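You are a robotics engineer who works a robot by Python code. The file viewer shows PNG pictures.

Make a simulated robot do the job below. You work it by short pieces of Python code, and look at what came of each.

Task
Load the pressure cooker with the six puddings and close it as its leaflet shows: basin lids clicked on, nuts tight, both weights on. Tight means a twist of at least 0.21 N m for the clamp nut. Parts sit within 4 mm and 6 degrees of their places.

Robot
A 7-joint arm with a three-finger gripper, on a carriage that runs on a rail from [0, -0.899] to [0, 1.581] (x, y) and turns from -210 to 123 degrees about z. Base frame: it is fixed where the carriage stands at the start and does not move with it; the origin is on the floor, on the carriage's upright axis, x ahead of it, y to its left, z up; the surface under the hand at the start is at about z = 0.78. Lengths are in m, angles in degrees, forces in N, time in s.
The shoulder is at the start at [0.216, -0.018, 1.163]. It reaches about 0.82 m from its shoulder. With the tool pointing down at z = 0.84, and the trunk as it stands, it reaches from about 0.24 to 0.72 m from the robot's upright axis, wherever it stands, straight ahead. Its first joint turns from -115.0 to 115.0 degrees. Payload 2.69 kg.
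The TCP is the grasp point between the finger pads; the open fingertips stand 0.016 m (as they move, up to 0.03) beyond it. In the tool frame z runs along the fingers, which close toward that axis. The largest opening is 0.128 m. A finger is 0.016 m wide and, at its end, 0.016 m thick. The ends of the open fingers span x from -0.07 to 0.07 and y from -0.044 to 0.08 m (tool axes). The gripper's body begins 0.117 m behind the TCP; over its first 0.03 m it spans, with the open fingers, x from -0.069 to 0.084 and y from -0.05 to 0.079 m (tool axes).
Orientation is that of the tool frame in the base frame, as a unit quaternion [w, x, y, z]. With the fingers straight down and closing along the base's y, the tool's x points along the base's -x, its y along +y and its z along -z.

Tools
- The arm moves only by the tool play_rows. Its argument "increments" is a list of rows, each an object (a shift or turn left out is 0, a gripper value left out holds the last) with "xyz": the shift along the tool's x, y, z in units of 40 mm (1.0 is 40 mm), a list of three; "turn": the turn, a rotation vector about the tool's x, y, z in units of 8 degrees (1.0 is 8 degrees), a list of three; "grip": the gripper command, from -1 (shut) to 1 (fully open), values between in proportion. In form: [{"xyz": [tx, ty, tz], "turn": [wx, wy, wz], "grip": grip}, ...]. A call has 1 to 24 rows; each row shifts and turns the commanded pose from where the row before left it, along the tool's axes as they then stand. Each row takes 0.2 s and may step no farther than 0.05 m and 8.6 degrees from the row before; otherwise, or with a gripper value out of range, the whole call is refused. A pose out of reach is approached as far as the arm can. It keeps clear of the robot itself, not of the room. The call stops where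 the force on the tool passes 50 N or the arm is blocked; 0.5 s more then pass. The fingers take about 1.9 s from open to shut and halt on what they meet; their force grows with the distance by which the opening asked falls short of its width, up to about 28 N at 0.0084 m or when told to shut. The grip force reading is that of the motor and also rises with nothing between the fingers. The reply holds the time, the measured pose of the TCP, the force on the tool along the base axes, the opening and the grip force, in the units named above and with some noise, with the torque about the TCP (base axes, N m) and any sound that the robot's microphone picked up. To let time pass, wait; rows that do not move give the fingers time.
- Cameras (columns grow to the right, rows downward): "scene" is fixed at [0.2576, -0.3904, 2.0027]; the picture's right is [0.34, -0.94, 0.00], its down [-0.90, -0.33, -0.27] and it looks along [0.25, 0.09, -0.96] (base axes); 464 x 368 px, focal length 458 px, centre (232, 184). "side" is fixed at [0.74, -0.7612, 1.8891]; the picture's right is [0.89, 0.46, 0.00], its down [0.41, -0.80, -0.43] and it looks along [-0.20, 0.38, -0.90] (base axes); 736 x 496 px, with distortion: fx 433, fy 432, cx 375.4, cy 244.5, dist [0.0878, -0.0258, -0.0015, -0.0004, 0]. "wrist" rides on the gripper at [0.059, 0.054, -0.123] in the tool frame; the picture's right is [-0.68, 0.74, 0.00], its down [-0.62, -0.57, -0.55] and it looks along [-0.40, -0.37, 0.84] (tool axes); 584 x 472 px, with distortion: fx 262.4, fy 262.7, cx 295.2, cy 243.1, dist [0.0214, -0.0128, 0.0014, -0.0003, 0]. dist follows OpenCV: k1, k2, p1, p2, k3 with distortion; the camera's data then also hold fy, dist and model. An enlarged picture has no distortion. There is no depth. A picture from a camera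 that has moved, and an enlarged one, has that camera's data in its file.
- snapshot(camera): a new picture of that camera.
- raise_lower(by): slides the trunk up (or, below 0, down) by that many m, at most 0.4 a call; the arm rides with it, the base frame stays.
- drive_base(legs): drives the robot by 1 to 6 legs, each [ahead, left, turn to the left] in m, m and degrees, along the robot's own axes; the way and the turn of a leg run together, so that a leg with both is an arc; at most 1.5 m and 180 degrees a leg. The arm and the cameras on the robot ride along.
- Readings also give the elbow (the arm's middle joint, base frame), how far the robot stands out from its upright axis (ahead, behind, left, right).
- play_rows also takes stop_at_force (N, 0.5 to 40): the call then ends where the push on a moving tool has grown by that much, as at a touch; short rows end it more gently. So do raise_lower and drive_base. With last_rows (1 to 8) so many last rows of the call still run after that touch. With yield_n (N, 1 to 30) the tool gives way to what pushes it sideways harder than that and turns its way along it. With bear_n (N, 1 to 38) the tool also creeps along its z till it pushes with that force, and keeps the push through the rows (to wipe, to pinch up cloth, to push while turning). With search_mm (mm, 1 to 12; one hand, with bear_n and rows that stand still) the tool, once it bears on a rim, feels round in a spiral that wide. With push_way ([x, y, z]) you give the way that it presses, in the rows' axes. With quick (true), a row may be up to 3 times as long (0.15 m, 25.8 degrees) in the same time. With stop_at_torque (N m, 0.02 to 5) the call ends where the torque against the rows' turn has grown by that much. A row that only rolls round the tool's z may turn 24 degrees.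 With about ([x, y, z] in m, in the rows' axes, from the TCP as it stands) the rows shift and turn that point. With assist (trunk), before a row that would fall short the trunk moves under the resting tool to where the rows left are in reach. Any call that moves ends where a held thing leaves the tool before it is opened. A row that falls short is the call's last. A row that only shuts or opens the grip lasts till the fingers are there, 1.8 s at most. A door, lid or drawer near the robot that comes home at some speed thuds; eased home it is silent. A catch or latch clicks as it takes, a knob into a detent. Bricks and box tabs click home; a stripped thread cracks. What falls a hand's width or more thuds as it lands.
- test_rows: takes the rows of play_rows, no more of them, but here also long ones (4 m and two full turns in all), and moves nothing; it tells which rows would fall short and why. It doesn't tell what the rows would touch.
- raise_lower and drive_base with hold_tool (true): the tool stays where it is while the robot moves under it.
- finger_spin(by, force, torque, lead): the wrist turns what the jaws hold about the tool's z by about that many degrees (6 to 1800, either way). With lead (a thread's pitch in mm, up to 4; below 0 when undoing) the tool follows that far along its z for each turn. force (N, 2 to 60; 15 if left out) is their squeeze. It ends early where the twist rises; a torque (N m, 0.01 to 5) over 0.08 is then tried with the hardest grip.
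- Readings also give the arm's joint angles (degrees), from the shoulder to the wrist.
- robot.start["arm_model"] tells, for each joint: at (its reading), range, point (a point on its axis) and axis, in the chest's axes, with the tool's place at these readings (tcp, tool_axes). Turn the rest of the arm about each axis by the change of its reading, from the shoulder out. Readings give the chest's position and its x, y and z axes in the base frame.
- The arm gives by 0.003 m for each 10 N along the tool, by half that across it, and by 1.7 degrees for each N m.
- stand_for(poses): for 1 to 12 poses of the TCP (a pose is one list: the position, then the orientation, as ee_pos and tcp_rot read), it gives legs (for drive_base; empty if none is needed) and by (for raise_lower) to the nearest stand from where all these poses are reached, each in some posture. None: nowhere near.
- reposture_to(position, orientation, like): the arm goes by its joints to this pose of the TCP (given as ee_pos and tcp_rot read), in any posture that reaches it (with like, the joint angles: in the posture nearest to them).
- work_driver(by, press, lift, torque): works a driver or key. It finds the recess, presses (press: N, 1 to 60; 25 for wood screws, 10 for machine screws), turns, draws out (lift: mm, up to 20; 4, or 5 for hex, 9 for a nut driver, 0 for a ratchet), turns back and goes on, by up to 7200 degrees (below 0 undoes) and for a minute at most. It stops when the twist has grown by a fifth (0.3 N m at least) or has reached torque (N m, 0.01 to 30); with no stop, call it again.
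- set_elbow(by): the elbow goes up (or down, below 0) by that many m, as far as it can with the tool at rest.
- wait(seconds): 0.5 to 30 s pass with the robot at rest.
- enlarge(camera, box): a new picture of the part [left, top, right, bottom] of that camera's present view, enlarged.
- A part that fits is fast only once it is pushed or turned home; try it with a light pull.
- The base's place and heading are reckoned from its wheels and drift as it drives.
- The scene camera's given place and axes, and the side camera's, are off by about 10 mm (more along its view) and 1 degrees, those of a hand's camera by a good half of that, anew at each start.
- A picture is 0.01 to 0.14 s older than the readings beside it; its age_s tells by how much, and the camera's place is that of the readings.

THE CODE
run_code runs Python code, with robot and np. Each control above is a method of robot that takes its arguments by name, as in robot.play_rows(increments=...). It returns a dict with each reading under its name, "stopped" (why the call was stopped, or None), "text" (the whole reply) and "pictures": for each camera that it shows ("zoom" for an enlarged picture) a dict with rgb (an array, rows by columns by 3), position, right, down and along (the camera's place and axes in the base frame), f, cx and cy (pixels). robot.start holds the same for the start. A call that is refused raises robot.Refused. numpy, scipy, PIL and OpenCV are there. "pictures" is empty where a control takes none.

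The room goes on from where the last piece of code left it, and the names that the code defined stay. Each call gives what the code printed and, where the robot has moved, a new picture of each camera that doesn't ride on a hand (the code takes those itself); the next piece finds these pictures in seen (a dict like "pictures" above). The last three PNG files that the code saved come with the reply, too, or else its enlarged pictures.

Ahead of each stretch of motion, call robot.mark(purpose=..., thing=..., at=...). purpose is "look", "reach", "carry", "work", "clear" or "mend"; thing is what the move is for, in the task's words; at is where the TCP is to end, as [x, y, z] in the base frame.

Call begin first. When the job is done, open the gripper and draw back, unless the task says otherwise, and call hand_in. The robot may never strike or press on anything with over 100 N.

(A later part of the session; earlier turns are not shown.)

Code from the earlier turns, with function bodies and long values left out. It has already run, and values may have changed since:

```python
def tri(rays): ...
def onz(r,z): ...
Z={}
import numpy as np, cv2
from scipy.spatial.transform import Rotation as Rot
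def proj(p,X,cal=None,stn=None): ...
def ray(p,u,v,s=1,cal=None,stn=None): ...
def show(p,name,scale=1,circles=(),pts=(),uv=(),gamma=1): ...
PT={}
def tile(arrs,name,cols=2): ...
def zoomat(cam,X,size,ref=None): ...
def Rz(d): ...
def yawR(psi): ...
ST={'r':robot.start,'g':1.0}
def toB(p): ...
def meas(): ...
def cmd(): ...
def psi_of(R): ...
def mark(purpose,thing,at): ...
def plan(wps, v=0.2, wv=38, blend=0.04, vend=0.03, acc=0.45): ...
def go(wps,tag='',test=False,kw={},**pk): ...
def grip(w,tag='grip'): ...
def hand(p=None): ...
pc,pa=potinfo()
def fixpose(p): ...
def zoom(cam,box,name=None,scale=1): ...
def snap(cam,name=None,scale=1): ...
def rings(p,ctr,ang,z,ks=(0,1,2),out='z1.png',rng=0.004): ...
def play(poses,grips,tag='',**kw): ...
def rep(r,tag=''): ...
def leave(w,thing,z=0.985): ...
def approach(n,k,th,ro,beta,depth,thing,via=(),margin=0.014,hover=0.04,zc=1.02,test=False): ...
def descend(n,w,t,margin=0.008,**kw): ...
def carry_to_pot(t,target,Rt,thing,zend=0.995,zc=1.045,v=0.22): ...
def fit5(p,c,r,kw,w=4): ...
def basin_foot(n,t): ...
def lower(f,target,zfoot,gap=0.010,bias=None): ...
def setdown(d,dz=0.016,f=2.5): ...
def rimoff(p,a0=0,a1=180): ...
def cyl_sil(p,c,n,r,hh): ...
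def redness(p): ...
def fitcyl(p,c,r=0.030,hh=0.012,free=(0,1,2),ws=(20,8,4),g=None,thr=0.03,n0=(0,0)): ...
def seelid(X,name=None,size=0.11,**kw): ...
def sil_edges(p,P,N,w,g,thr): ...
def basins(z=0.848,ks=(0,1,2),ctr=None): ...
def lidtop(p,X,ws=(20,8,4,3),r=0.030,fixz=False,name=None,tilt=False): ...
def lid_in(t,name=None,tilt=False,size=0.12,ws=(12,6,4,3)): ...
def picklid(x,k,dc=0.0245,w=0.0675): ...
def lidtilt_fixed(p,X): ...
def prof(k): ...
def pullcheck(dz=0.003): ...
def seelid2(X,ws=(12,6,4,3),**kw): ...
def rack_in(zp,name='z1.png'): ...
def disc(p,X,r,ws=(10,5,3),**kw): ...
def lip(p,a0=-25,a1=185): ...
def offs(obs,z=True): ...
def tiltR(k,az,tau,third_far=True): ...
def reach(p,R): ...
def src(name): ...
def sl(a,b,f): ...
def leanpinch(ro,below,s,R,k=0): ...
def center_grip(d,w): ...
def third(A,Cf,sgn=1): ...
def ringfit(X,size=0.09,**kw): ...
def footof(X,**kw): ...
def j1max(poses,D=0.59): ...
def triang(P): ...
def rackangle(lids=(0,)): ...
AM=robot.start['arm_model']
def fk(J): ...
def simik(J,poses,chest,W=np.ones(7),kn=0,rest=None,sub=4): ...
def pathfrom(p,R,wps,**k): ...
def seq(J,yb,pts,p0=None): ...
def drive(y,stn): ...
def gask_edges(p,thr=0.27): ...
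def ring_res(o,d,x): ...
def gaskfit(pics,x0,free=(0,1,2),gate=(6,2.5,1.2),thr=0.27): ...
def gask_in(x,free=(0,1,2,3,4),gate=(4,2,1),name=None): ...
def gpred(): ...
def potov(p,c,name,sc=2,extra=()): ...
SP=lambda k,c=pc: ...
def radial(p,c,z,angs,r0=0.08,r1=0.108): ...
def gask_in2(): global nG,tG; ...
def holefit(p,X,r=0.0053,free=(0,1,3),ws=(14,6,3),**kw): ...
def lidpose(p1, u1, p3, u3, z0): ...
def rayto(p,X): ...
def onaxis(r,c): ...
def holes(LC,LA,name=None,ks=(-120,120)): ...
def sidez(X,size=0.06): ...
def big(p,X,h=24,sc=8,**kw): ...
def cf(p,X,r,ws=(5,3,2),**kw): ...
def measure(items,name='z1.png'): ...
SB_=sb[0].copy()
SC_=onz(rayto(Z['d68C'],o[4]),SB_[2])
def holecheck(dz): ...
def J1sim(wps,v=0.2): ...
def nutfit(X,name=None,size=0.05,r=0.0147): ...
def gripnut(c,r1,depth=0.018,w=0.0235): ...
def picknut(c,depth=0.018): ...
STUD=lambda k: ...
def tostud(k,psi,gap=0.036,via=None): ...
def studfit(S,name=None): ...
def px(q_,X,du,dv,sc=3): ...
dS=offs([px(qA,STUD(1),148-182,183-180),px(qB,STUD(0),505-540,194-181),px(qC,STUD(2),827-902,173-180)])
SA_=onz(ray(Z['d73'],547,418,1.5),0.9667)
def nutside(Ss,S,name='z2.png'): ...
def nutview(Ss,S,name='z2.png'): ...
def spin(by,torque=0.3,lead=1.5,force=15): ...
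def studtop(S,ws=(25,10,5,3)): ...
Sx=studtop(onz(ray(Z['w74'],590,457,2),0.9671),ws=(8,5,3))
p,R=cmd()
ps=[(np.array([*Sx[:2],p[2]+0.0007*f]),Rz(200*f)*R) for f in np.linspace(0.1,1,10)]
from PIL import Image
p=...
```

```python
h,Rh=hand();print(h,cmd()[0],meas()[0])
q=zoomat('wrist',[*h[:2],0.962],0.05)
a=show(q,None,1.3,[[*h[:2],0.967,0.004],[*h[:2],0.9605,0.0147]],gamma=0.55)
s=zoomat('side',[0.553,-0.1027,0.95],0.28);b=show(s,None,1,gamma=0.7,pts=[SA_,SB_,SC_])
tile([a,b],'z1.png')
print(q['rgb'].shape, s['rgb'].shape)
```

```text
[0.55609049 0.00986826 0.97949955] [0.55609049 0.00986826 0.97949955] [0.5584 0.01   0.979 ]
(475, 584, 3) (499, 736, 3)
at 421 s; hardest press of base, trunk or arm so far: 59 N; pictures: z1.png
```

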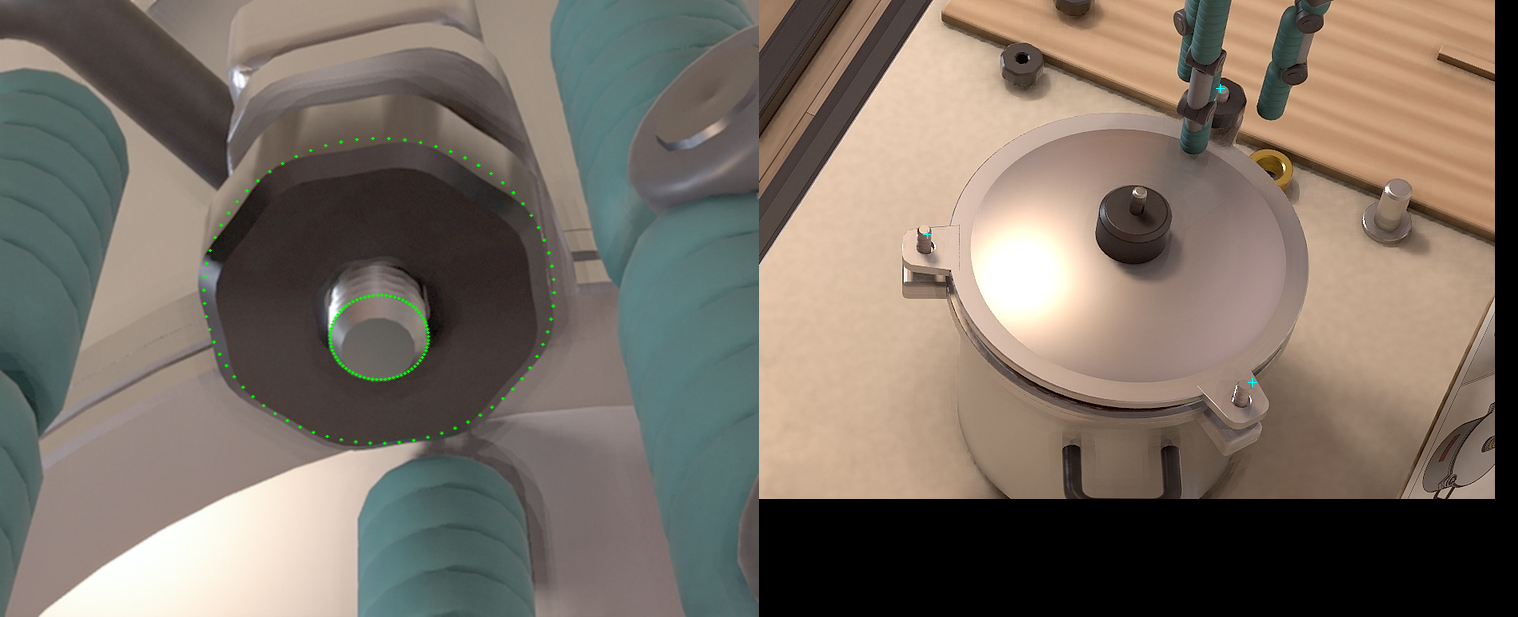

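```python
print(AM['range'])
p,R=cmd();mark('mend','clamp nut',p)
grip(0.021)
n=10;r=play([(p,Rz(21.0*(i+1))*R) for i in range(n)],[None]*n,'undo')
h,Rh=hand()
q=zoomat('wrist',[*h[:2],0.962],0.05)
a=show(q,None,1.3,[[*h[:2],0.967,0.004],[*h[:2],0.9605,0.0147]],gamma=0.55)
s=zoomat('side',[0.553,-0.1027,0.95],0.28);b=show(s,None,1,gamma=0.7,pts=[SA_,SB_,SC_])
tile([a,b],'z1.png')
```

```text
[[-112.0, 112.0], [-135.0, 135.0], [-18.0, 155.0], [2.0, 147.0], [-164.0, 164.0], [-164.0, 164.0], [-172.0, 172.0]]
grip t=422.1 p=[0.5585 0.01   0.979 ] cmd=[0.5561 0.0099 0.9795] psi=-64.6 z=[ 0.005 -0.01  -1.   ] F=[0.6, 0.0, 0.0] T=[0.01, 0.02, 0.0] w=0.0299 gf=22.7 J=[ -4 -27  38  96 -15  54  82] mean force: [0.07, -0.1, 0.22] | hardest press of base, trunk or arm so far: 59 N | stops so far: 1
undo t=424.8 p=[0.5595 0.0093 0.9792] cmd=[0.5561 0.0099 0.9795] psi=-214.6 z=[ 0.011 -0.005 -1.   ] F=[2.7, 0.9, -0.2] T=[-0.02, 0.05, -0.05] w=0.0296 gf=27.5 J=[   8  -42   40   90  -16   57 -126] hardest press of base, trunk or arm so far: 59 N | stops so far: 1
at 425 s; hardest press of base, trunk or arm so far: 59 N; pictures: scene, side, z1.png
```

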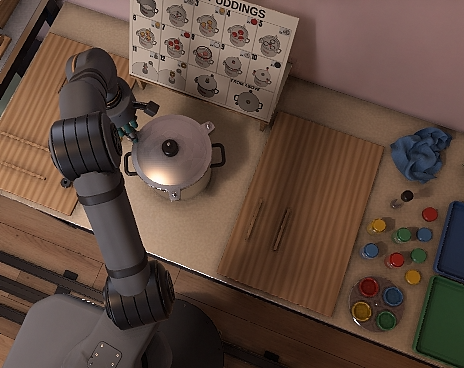

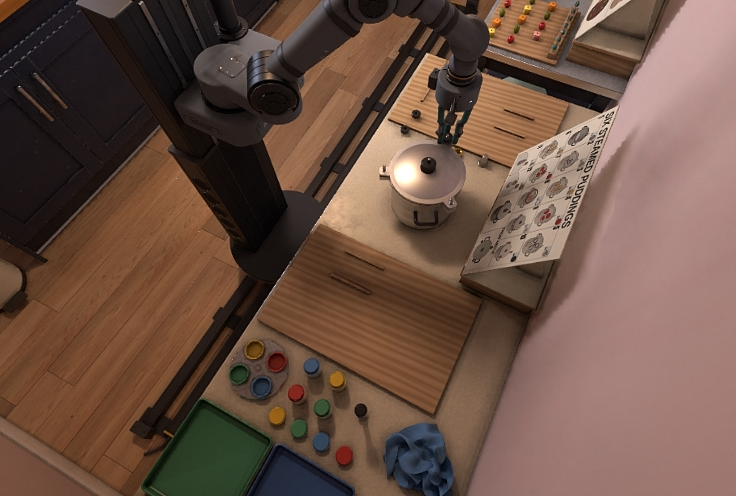

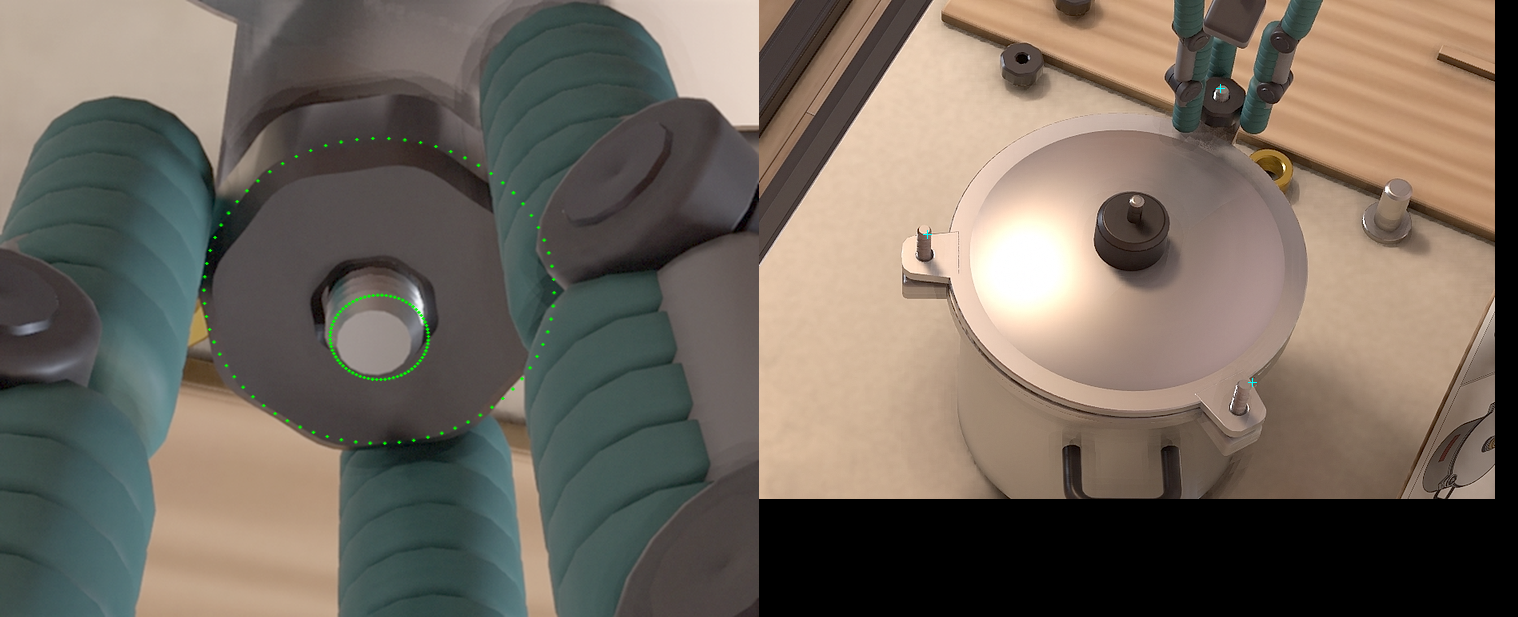

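```python
ims=[]
SB2=np.array([0.6485,-0.1680,0.9666]);SC2=np.array([0.4528,-0.1565,0.9666])
for S in (SC2,SB2):
    q=zoomat('side',S-[0,0,0.015],0.06);PT['q%d'%len(ims)]=q
    ims.append(big(q,S-[0,0,0.015],50,7,circles=[[*S,0.003],[*S[:2],S[2]-0.0246,0.005]]))
    print(proj(q,S),proj(q,S-[0,0,0.015]))
tile(ims,'z1.png')
```

```text
[[368.80870725 227.19772979]] [[368.41528423 247.63309548]]
[[375.03557214 230.85363886]] [[369.61826592 249.58061484]]
at 425 s; hardest press of base, trunk or arm so far: 59 N; pictures: z1.png
```

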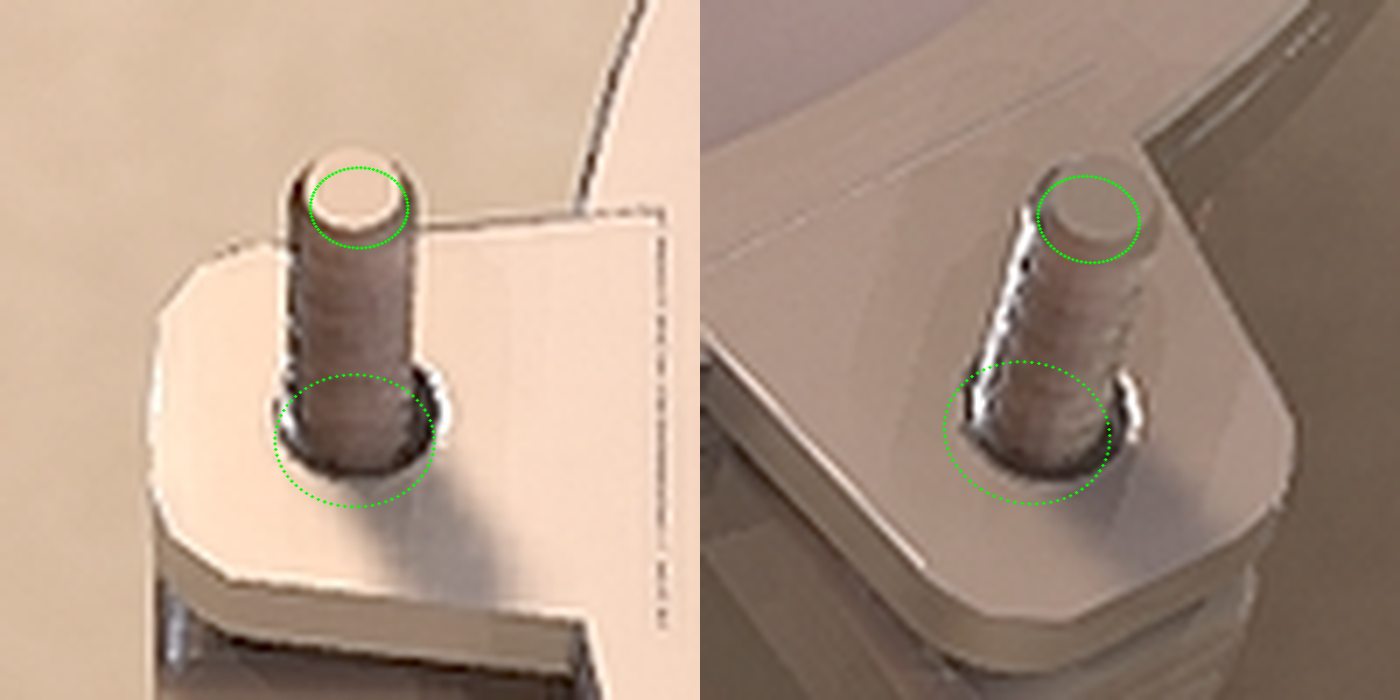

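```python
def pix(q,X,h,sc,u,v):
    u0,v0=proj(q,np.array(X[:3]))[0].round().astype(int);return np.array([u0-h+(u+0.5)/sc-0.5,v0-h+(v+0.5)/sc-0.5])
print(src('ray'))
uv=pix(PT['q0'],SC2-[0,0,0.015],50,7,353,190);SC_=onz(ray(PT['q0'],*uv),0.9666)
uv=pix(PT['q1'],SB2-[0,0,0.015],50,7,392,200);SB_=onz(ray(PT['q1'],*uv),0.9666)
print(SB_,SC_,np.linalg.norm(SB_-SC_))
q=zoomat('side',SA_,0.06);w=zoomat('wrist',[0.4,0.14,0.8],0.14)
tile([big(q,SA_,50,6,circles=[[*SA_,0.003]]),show(snap('wrist'),None,1.2,gamma=0.7,pts=[[0.4024,0.1723,0.811],[0.3935,0.1094,0.7998]])],'z1.png');PT['qa']=q
```

```text
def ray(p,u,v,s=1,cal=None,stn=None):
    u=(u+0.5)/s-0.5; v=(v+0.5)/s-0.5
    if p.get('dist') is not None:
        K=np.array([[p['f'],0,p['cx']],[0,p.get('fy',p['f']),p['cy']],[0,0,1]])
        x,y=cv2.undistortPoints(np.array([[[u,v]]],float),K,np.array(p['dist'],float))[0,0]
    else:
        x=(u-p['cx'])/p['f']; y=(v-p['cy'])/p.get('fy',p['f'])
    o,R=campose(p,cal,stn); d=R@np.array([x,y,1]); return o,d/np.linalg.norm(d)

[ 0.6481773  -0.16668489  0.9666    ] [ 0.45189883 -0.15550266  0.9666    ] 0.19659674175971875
at 425 s; hardest press of base, trunk or arm so far: 59 N; pictures: z1.png
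```

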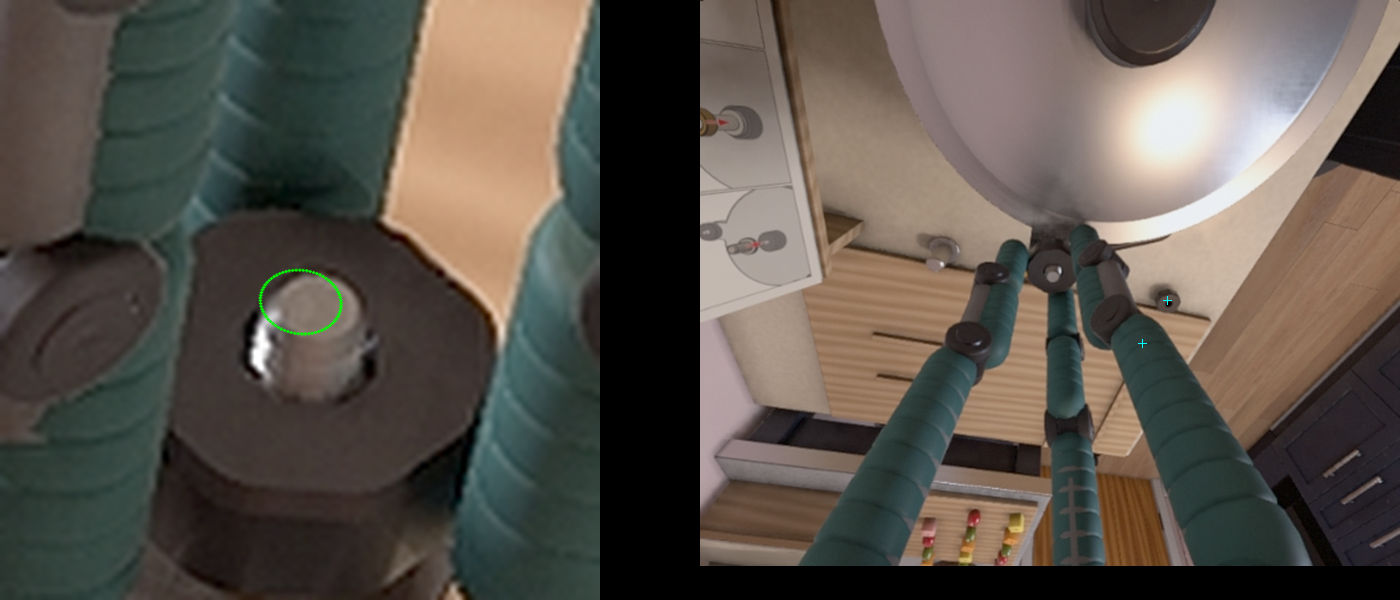

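```python
uv=pix(PT['qa'],SA_,50,6,315,303);SA_=onz(ray(PT['qa'],*uv),0.9666);print(SA_,np.linalg.norm(SA_-SB_),np.linalg.norm(SA_-SC_))
print(Z)
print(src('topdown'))
s=zoomat('side',[0.53,0.13,0.79],0.3);PT['s']=s
show(s,'z1.png',2,gamma=0.7,pts=[[0.4024,0.1723,0.811],[0.3935,0.1094,0.7998],[0.6624,0.1086,0.820],[0.5782,0.1036,0.7984]])
s2=zoomat('scene',[0.42,0.13,0.79],0.2);PT['s2']=s2
show(s2,'z2.png',2,gamma=0.7,pts=[[0.4024,0.1723,0.811],[0.3935,0.1094,0.7998]]);
```

```text
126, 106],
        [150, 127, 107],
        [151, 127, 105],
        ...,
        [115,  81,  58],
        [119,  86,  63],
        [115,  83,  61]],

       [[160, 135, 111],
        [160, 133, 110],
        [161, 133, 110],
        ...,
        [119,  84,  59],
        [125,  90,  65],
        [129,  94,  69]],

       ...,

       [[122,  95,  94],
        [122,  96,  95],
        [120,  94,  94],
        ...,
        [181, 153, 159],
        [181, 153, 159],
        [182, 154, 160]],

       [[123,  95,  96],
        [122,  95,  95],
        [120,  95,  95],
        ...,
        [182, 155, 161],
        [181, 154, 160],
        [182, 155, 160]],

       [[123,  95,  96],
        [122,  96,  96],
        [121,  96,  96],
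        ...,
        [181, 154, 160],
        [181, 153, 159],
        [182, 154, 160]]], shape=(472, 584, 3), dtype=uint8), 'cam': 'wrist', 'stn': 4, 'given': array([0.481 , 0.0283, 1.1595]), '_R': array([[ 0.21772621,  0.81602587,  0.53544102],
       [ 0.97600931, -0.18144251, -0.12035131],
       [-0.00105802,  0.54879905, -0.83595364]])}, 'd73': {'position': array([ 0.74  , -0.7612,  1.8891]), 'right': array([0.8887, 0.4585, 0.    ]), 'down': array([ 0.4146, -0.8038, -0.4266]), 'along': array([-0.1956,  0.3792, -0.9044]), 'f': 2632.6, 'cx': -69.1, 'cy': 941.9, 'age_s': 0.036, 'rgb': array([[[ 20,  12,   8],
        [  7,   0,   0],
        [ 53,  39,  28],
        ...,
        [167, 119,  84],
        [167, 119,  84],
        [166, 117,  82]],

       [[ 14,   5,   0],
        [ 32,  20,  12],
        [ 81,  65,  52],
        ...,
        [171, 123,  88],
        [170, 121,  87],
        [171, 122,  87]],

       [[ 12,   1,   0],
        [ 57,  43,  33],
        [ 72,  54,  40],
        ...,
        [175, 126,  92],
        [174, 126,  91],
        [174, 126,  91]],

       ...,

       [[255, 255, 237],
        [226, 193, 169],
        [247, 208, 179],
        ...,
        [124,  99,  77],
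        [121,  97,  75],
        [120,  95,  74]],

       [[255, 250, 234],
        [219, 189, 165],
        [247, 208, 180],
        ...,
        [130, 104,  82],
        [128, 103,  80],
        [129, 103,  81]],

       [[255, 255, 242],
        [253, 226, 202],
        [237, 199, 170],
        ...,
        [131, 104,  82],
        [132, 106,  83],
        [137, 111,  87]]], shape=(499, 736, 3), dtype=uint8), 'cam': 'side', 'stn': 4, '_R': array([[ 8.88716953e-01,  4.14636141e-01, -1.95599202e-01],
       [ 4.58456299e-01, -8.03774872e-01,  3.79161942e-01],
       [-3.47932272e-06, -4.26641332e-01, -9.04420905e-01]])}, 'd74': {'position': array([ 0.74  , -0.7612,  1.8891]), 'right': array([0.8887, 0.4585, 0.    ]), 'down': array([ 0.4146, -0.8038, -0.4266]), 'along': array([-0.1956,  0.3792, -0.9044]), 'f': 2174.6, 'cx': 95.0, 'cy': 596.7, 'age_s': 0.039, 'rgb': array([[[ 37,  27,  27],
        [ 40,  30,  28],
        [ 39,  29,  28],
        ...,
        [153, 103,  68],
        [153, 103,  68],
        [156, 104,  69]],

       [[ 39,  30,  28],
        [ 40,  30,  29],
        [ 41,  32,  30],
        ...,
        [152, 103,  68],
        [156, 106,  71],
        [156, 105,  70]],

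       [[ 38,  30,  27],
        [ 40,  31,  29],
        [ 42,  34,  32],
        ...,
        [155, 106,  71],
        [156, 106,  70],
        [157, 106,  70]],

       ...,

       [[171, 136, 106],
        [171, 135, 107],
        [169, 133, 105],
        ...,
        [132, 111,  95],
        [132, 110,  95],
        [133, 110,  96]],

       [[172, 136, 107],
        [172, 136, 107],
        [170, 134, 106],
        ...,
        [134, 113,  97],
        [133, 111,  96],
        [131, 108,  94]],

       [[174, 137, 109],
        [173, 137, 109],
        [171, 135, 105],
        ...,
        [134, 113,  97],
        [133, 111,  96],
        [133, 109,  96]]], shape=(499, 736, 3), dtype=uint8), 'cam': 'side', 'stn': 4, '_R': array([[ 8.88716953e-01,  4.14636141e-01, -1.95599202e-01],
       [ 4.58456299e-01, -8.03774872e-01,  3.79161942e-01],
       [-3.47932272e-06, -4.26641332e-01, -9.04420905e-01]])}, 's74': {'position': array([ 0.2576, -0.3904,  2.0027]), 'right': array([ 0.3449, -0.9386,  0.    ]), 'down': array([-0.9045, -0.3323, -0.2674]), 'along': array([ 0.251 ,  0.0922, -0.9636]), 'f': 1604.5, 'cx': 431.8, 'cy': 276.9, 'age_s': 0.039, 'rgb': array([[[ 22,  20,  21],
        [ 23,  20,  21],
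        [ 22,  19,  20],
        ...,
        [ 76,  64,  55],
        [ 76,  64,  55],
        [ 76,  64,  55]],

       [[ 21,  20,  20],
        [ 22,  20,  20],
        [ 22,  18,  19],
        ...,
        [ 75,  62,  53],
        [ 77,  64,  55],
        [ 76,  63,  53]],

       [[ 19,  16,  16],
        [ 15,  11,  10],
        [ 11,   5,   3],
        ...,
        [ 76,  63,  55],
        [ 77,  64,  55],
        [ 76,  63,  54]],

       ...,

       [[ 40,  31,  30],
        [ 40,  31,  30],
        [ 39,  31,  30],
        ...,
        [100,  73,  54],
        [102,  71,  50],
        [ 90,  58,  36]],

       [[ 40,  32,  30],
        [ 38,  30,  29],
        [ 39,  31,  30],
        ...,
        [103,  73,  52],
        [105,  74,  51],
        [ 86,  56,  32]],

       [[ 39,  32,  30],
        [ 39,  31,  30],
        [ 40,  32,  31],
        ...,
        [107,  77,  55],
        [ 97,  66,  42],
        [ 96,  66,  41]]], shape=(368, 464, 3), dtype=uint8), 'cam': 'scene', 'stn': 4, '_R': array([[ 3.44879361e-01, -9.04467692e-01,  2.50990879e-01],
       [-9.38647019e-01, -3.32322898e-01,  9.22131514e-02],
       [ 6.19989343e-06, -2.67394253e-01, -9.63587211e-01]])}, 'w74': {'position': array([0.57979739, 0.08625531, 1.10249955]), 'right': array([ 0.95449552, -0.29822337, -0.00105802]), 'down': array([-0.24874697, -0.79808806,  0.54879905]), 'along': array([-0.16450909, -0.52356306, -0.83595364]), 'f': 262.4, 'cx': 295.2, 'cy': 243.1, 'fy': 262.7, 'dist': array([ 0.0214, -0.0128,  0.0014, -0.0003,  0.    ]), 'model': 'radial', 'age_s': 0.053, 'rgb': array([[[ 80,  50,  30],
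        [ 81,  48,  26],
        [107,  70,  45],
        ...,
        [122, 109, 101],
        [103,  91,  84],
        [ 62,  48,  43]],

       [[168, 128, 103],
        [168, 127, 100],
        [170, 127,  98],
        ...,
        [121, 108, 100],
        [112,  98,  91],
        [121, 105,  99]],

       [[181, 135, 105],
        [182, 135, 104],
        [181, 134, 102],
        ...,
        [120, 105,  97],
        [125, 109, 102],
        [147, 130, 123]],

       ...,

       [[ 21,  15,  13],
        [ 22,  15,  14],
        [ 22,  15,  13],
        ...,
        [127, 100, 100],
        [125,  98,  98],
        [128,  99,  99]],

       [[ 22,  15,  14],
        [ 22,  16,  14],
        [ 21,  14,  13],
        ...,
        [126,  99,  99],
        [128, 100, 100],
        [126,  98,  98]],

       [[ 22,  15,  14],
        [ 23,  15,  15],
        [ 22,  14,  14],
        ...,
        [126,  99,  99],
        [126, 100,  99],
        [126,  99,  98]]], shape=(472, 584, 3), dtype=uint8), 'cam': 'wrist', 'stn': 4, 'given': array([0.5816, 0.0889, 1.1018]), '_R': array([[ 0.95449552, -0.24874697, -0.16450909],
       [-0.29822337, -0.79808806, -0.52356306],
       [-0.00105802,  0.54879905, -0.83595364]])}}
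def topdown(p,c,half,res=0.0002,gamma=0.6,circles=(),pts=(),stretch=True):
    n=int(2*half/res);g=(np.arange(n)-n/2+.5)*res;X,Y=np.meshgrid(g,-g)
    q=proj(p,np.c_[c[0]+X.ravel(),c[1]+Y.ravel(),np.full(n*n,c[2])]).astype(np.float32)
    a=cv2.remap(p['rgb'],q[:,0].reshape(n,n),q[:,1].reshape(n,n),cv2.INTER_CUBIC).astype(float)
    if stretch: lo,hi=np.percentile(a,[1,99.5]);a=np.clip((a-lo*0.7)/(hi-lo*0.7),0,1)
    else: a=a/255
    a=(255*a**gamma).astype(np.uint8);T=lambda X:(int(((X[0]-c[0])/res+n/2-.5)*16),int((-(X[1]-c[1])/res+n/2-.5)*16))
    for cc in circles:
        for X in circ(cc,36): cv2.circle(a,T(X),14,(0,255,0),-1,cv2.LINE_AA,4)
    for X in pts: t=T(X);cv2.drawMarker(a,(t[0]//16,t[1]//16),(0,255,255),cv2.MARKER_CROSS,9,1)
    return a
at 425 s; hardest press of base, trunk or arm so far: 59 N; pictures: z1.png, z2.png
```

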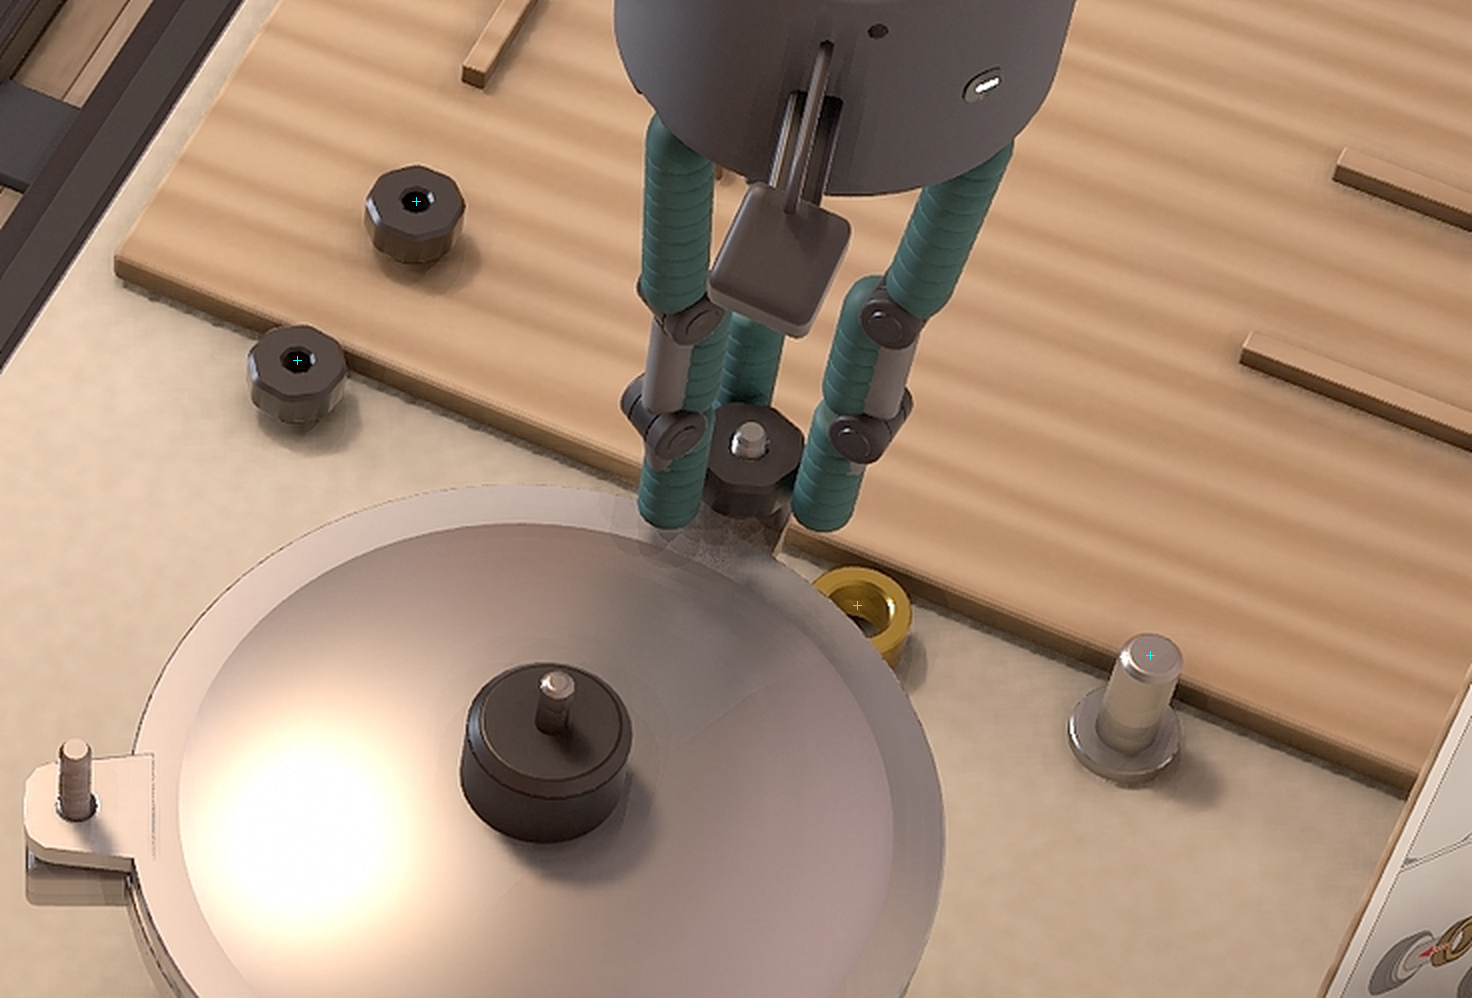

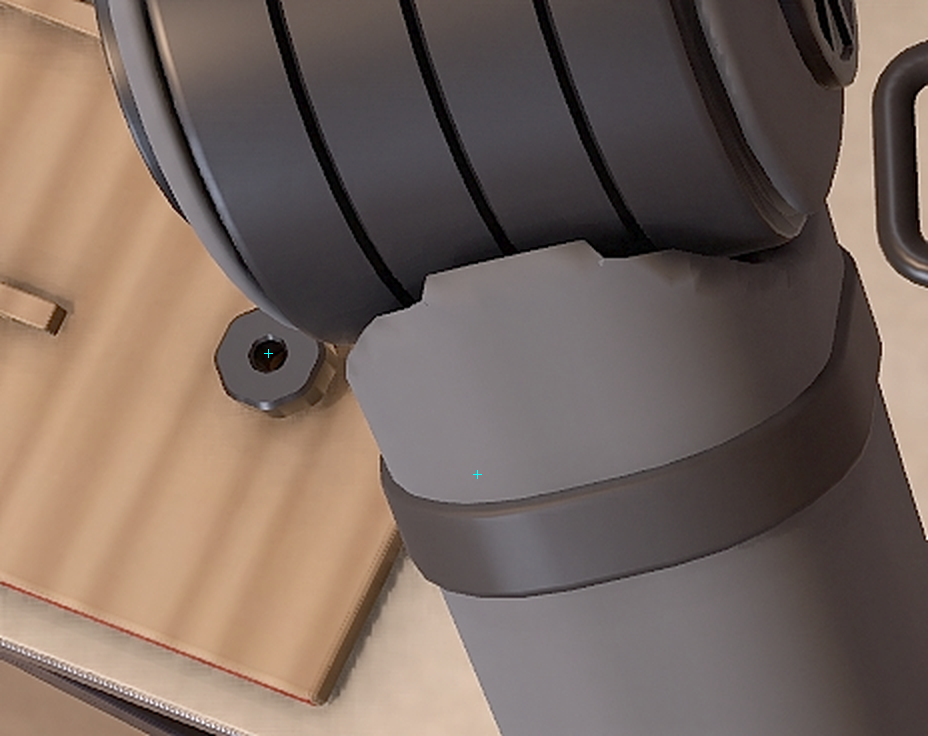

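```python
print(SA_,np.linalg.norm(SA_-SB_),np.linalg.norm(SA_-SC_))
for u,v,z in [(117,277,0.781),(1405,795,0.781),(115,259,0.7925),(1415,778,0.7925)]: print(onz(ray(PT['s'],u,v,2),z).round(4))
OFF=np.array([-0.0018,0.0013,-0.0008])
SS={0:SB_+OFF,1:SA_+OFF,2:SC_+OFF}
def STUD(k): return SS[k].copy()
print(SS)
n2=np.array([0.4024,0.1723,0.811])+[-0.0015,0.0005,0]
p,R=cmd()
def simw(wps):
    o=simik(ST['r']['joint angles'],plan(wps)[0],np.array(ST['r']['chest position']),sub=2);return o
for psi2 in (60,30):
  for k,ps in ((0,30),(2,30),(2,60)):
    S=STUD(k)
    wps=[dict(p=p+[0,0,0.045],b=0.02),dict(p=[*n2[:2],0.97],R=yawR(psi2)),dict(p=n2+[0,0,0.018]),dict(p=[*n2[:2],1.04]),dict(p=[*S[:2],1.05],R=yawR(ps)),dict(p=[*S[:2],0.98])]
    o=simw(wps);print(psi2,k,ps,o[-1].round(),o.max(0).round(),o.min(0).round())
```

```text
[0.55908374 0.00977015 0.9666    ] 0.1976715474044399 0.1969865557539586
[0.3237 0.1283 0.781 ]
[0.7431 0.1273 0.781 ]
[0.3244 0.1251 0.7925]
[0.7437 0.125  0.7925]
{0: array([ 0.6463773 , -0.16538489,  0.9658    ]), 1: array([0.55728374, 0.01107015, 0.9658    ]), 2: array([ 0.45009883, -0.15420266,  0.9658    ])}
60 0 30 [ 14. -23.  45.  79. -18.  65. -38.] [ 14. -22.  55.  99.  -8.  77.  -6.] [ -12.  -52.   26.   76.  -22.   32. -129.]
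60 2 30 [ 23. -47.  19. 132.  -9.  33. -15.] [ 23. -41.  53. 132.  -9.  66.  -7.] [ -12.  -52.    9.   88.  -18.   33. -129.]
60 2 60 [ 25. -50.  19. 131.  -9.  34. -44.] [ 25. -41.  53. 131.  -9.  66.  -7.] [ -12.  -52.   10.   88.  -18.   34. -129.]
30 0 30 [ 14. -24.  45.  79. -18.  65. -38.] [ 14. -23.  55. 100.  -8.  77.  24.] [ -14.  -50.   26.   76.  -22.   31. -129.]
30 2 30 [ 23. -47.  19. 132.  -9.  33. -15.] [ 23. -41.  52. 132.  -8.  66.  23.] [ -14.  -50.    9.   88.  -18.   33. -129.]
30 2 60 [ 25. -50.  19. 131.  -9.  34. -44.] [ 25. -41.  52. 131.  -8.  66.  23.] [ -14.  -51.   10.   88.  -18.   33. -129.]
at 425 s; hardest press of base, trunk or arm so far: 59 N; pictures: none, as the robot has not moved
```

```python
p,R=cmd();mark('clear','clamp nut',p+[0,0,0.03]);grip(0.043)
hov=n2+[0,0,0.018+0.04];mark('reach','clamp nut',n2+[0,0,0.018])
Rt=yawR(55)
wps=[dict(p=p+[0,0,0.045],b=0.018,v=0.12),dict(p=[0.47,0.10,1.01],R=sl(R,Rt,0.5),b=0.06),dict(p=hov+[0,0,0.03],R=Rt,b=0.03),dict(p=hov)]
J1sim(wps);go(wps,v=0.2)
c=nutfit(n2,'z1.png')
show(snap('wrist'),'z2.png',1.5,gamma=0.7,pts=[[0.392,0.1099,0.7998]]);
```

```text
grip t=425.6 p=[0.5586 0.0094 0.979 ] cmd=[0.5561 0.0099 0.9795] psi=-214.8 z=[ 0.006 -0.008 -1.   ] F=[0.3, -0.1, 0.3] T=[-0.02, 0.02, 0.01] w=0.043 gf=0.0 J=[   8  -42   40   90  -16   58 -126] mean force: [0.97, -0.29, 0.24] | hardest press of base, trunk or arm so far: 59 N | stops so far: 1
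  J end [-10. -52.  52.  98.  -9.  34.  -2.] J1max 7.0 J2min -52.0
 t=429.3 p=[0.4034 0.1715 0.8644] cmd=[0.4009 0.1728 0.869 ] psi=55.4 z=[ 0.007 -0.012 -1.   ] F=[0.9, -0.2, -0.1] T=[-0.01, -0.02, 0.0] w=0.043 gf=0.1 J=[ -7 -54  54  95 -10  36  -1] hardest press of base, trunk or arm so far: 59 N | stops so far: 1
  nut hole [0.4022 0.1733 0.811  0.0054] 0.09
at 429 s; hardest press of base, trunk or arm so far: 59 N; pictures: scene, side, z1.png, z2.png
```

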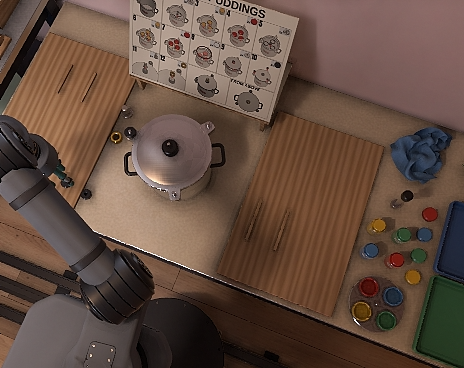

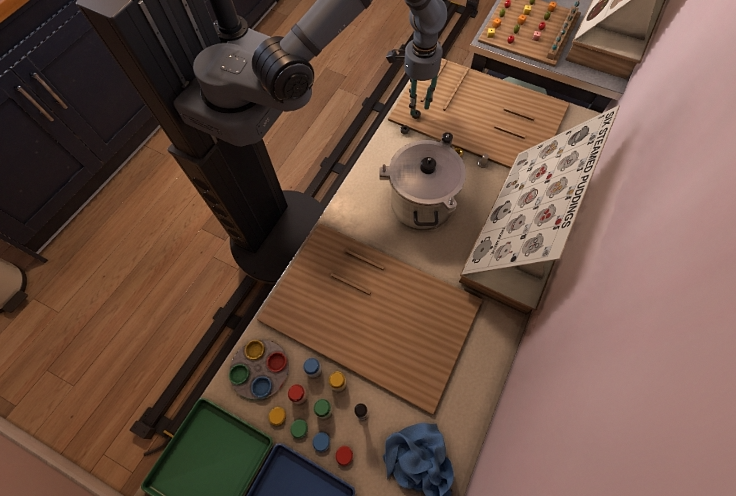

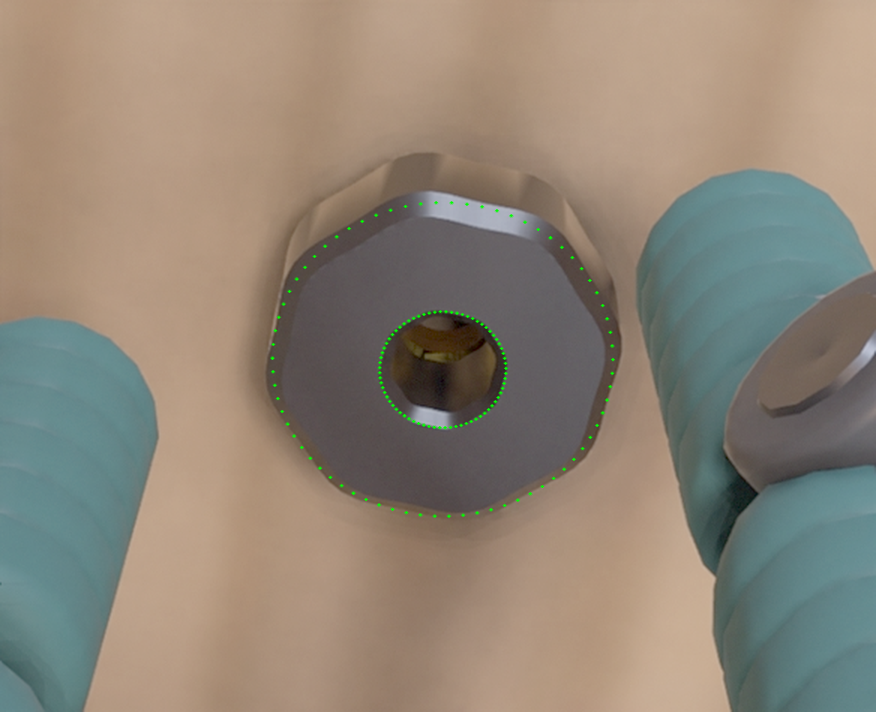

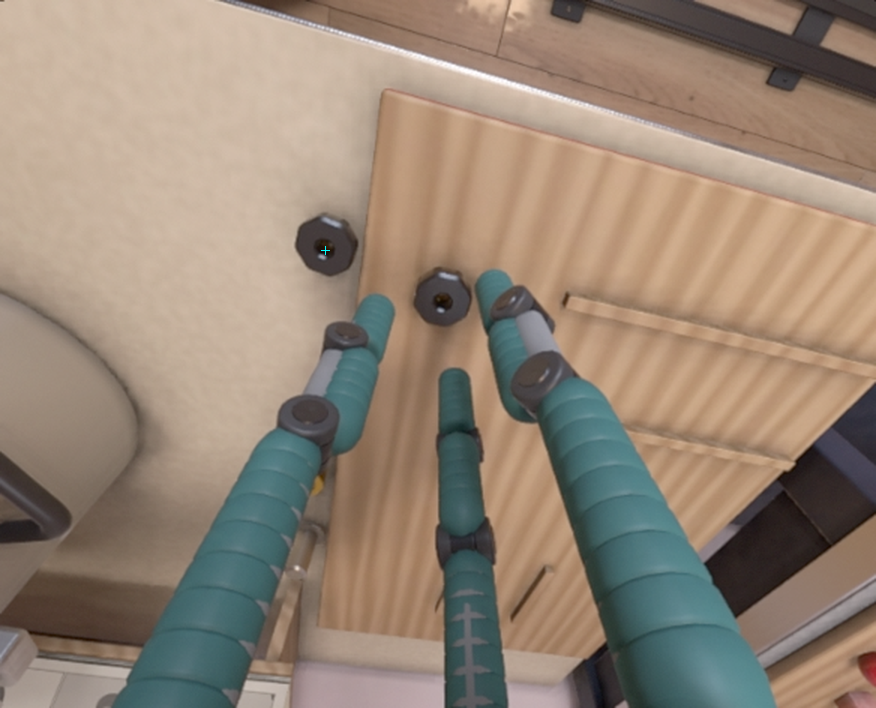

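```python
keep=ST['last'];c3a=nutfit([0.392,0.1099,0.7998]);PT['n3a']=ST['last'];ST['last']=keep
PT['n3w']=zoomat('wrist',[0.392,0.115,0.795],0.08)
zN=picknut(c)
PT['n3wb']=snap('wrist');keep=ST['last'];c3b=nutfit(c3a);PT['n3b']=ST['last'];ST['last']=keep
print(tri([rayto(PT['n3a'],c3a),rayto(PT['n3b'],c3b)]))
show(PT['n3w'],'z2.png',1.5,gamma=0.7,circles=[c3a]);
```

```text
nut hole [0.3917 0.1095 0.7998 0.0054] 0.08
 t=430.2 p=[0.4048 0.1729 0.8247] cmd=[0.4022 0.1733 0.829 ] psi=54.7 z=[ 0.005 -0.013 -1.   ] F=[0.8, -0.2, -0.1] T=[0.0, -0.02, 0.0] w=0.0395 gf=0.1 J=[ -8 -54  61  93  -9  31   1] hardest press of base, trunk or arm so far: 59 N | stops so far: 1
  nut hole [0.4029 0.1731 0.811  0.0055] 0.09
  tri [0.3997 0.1725 0.8166] [0.0001 0.0001]
grip t=431.2 p=[0.4047 0.1726 0.825 ] cmd=[0.4022 0.1733 0.829 ] psi=54.7 z=[ 0.005 -0.013 -1.   ] F=[0.1, -0.5, 0.5] T=[0.02, 0.03, 0.02] w=0.0286 gf=13.8 J=[ -8 -54  61  93  -9  31   1] mean force: [0.06, -0.16, -0.05] | hardest press of base, trunk or arm so far: 59 N | stops so far: 1
  nut hole [0.4053 0.1734 0.811  0.0055] 0.09
  on axis at 0.0128 off 0.0005
  nut hole [0.3927 0.1095 0.7998 0.0054] 0.09
(array([0.38897506, 0.1114071 , 0.80748659]), [np.float64(0.0002511241473064358), np.float64(0.00025112414730647445)])
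at 431 s; hardest press of base, trunk or arm so far: 59 N; pictures: scene, side, z1.png, z2.png
```

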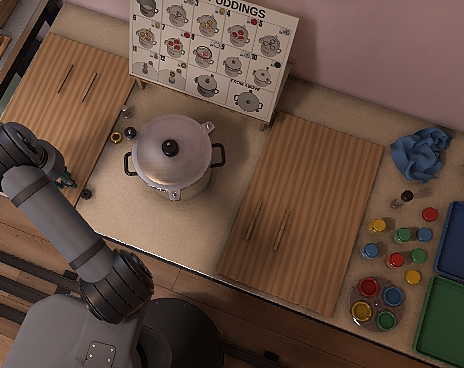

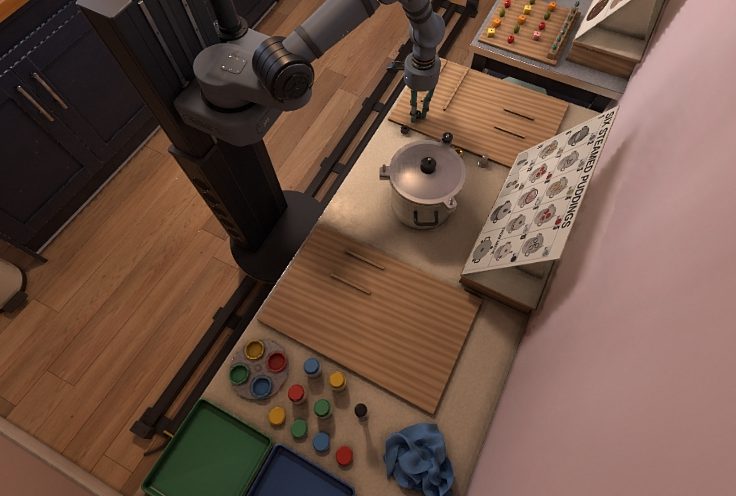

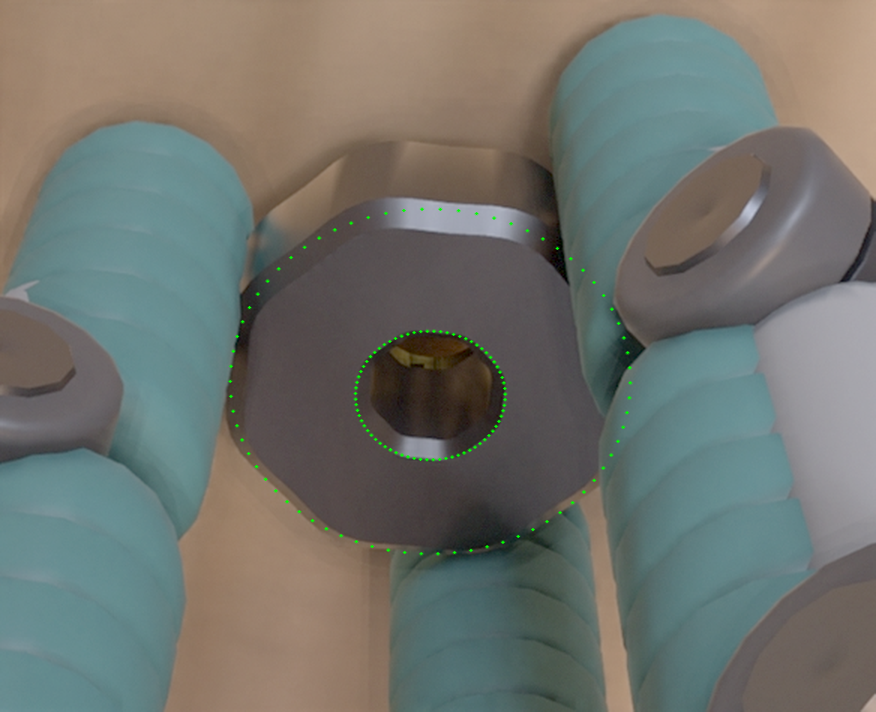

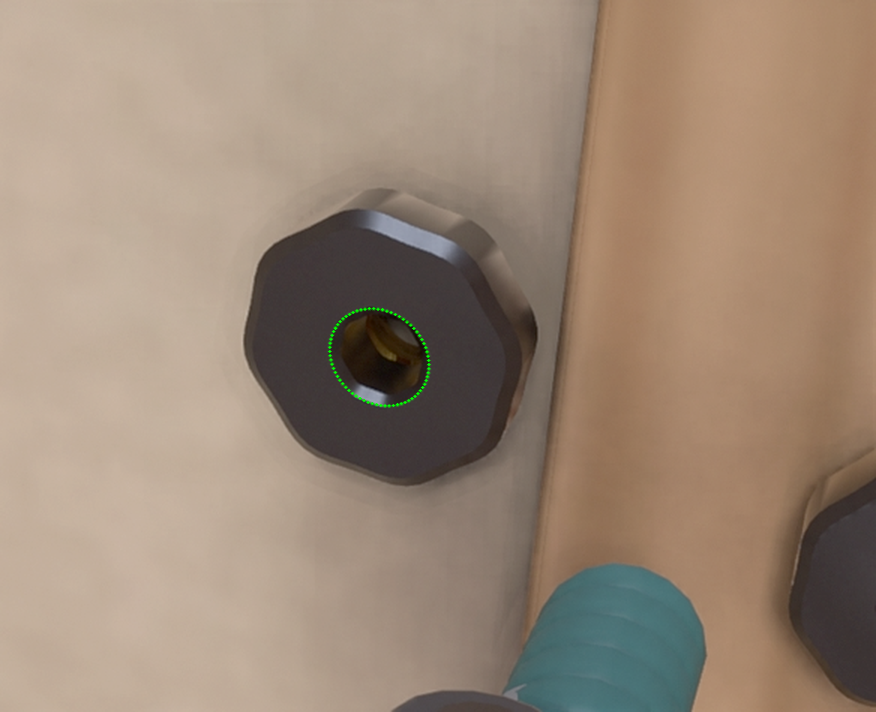

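```python
pm,Rm=meas();zt=np.array([0.0055,-0.013,-1]);zt/=np.linalg.norm(zt)
Rtilt=Rot.from_rotvec(np.cross([0,0,-1],zt));ST['cmd']=(toB(np.array([0.4047,0.1727,0.8249])),Rtilt*yawR(54.9))
print(cmd()[0],cmd()[1].apply([0,0,1]))
for k,S in ((0,SB_),(1,SA_),(2,SC_)): SS[k]=S+[-0.0005,-0.0004,0]
p,R=cmd();S=STUD(0);Rt=yawR(30);mark('carry','clamp nut',S+[0,0,0.012]);zc=S[2]+0.031+0.036
wps=[dict(p=p+[0,0,0.05],b=0.025,v=0.12),dict(p=[0.43,0.135,1.06],b=0.08,R=sl(R,Rt,0.4)),dict(p=[*S[:2],1.055],R=Rt,b=0.02),dict(p=[*S[:2],zc])]
ps=plan(wps,v=0.2)[0]
print([ (np.round(np.linalg.norm((a-[0.553,-0.104,0])[:2]),3).item(),round(a[2].item(),3)) for a,b in ps])
J1sim(wps)
```

```text
[0.4047 0.1727 0.8249] [ 0.00549927 -0.01299827 -0.9999004 ]
[(0.314, 0.843), (0.313, 0.867), (0.309, 0.894), (0.3, 0.932), (0.291, 0.97), (0.279, 1.008), (0.255, 1.039), (0.221, 1.056), (0.182, 1.059), (0.144, 1.058), (0.107, 1.058), (0.072, 1.057), (0.045, 1.057), (0.044, 1.056), (0.071, 1.056), (0.099, 1.055), (0.114, 1.045), (0.114, 1.034)]
  J end [ 15. -24.  41.  74. -21.  76. -42.] J1max 15.0 J2min -54.0
at 431 s; hardest press of base, trunk or arm so far: 59 N; pictures: none, as the robot has not moved
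```

```python
go(wps,v=0.2)
q=studfit(S,'z1.png');print(proj(q,S))
q2=zoomat('side',SB_+[0,0,0.02],0.12);show(q2,'z2.png',1.5,gamma=0.7,pts=[SB_,[*cmd()[0][:2],cmd()[0][2]-zN]]);
```

```text
t=435.3 p=[ 0.6467 -0.169   1.0326] cmd=[ 0.6477 -0.1671  1.0336] psi=29.9 z=[ 0.01   0.001 -1.   ] F=[1.0, -0.5, 0.5] T=[-0.04, -0.03, 0.01] w=0.0286 gf=13.6 J=[ 14 -23  41  76 -21  74 -42] hardest press of base, trunk or arm so far: 59 N | stops so far: 1
[[293.38412756 235.91081695]]
at 435 s; hardest press of base, trunk or arm so far: 59 N; pictures: scene, side, z1.png, z2.png
```

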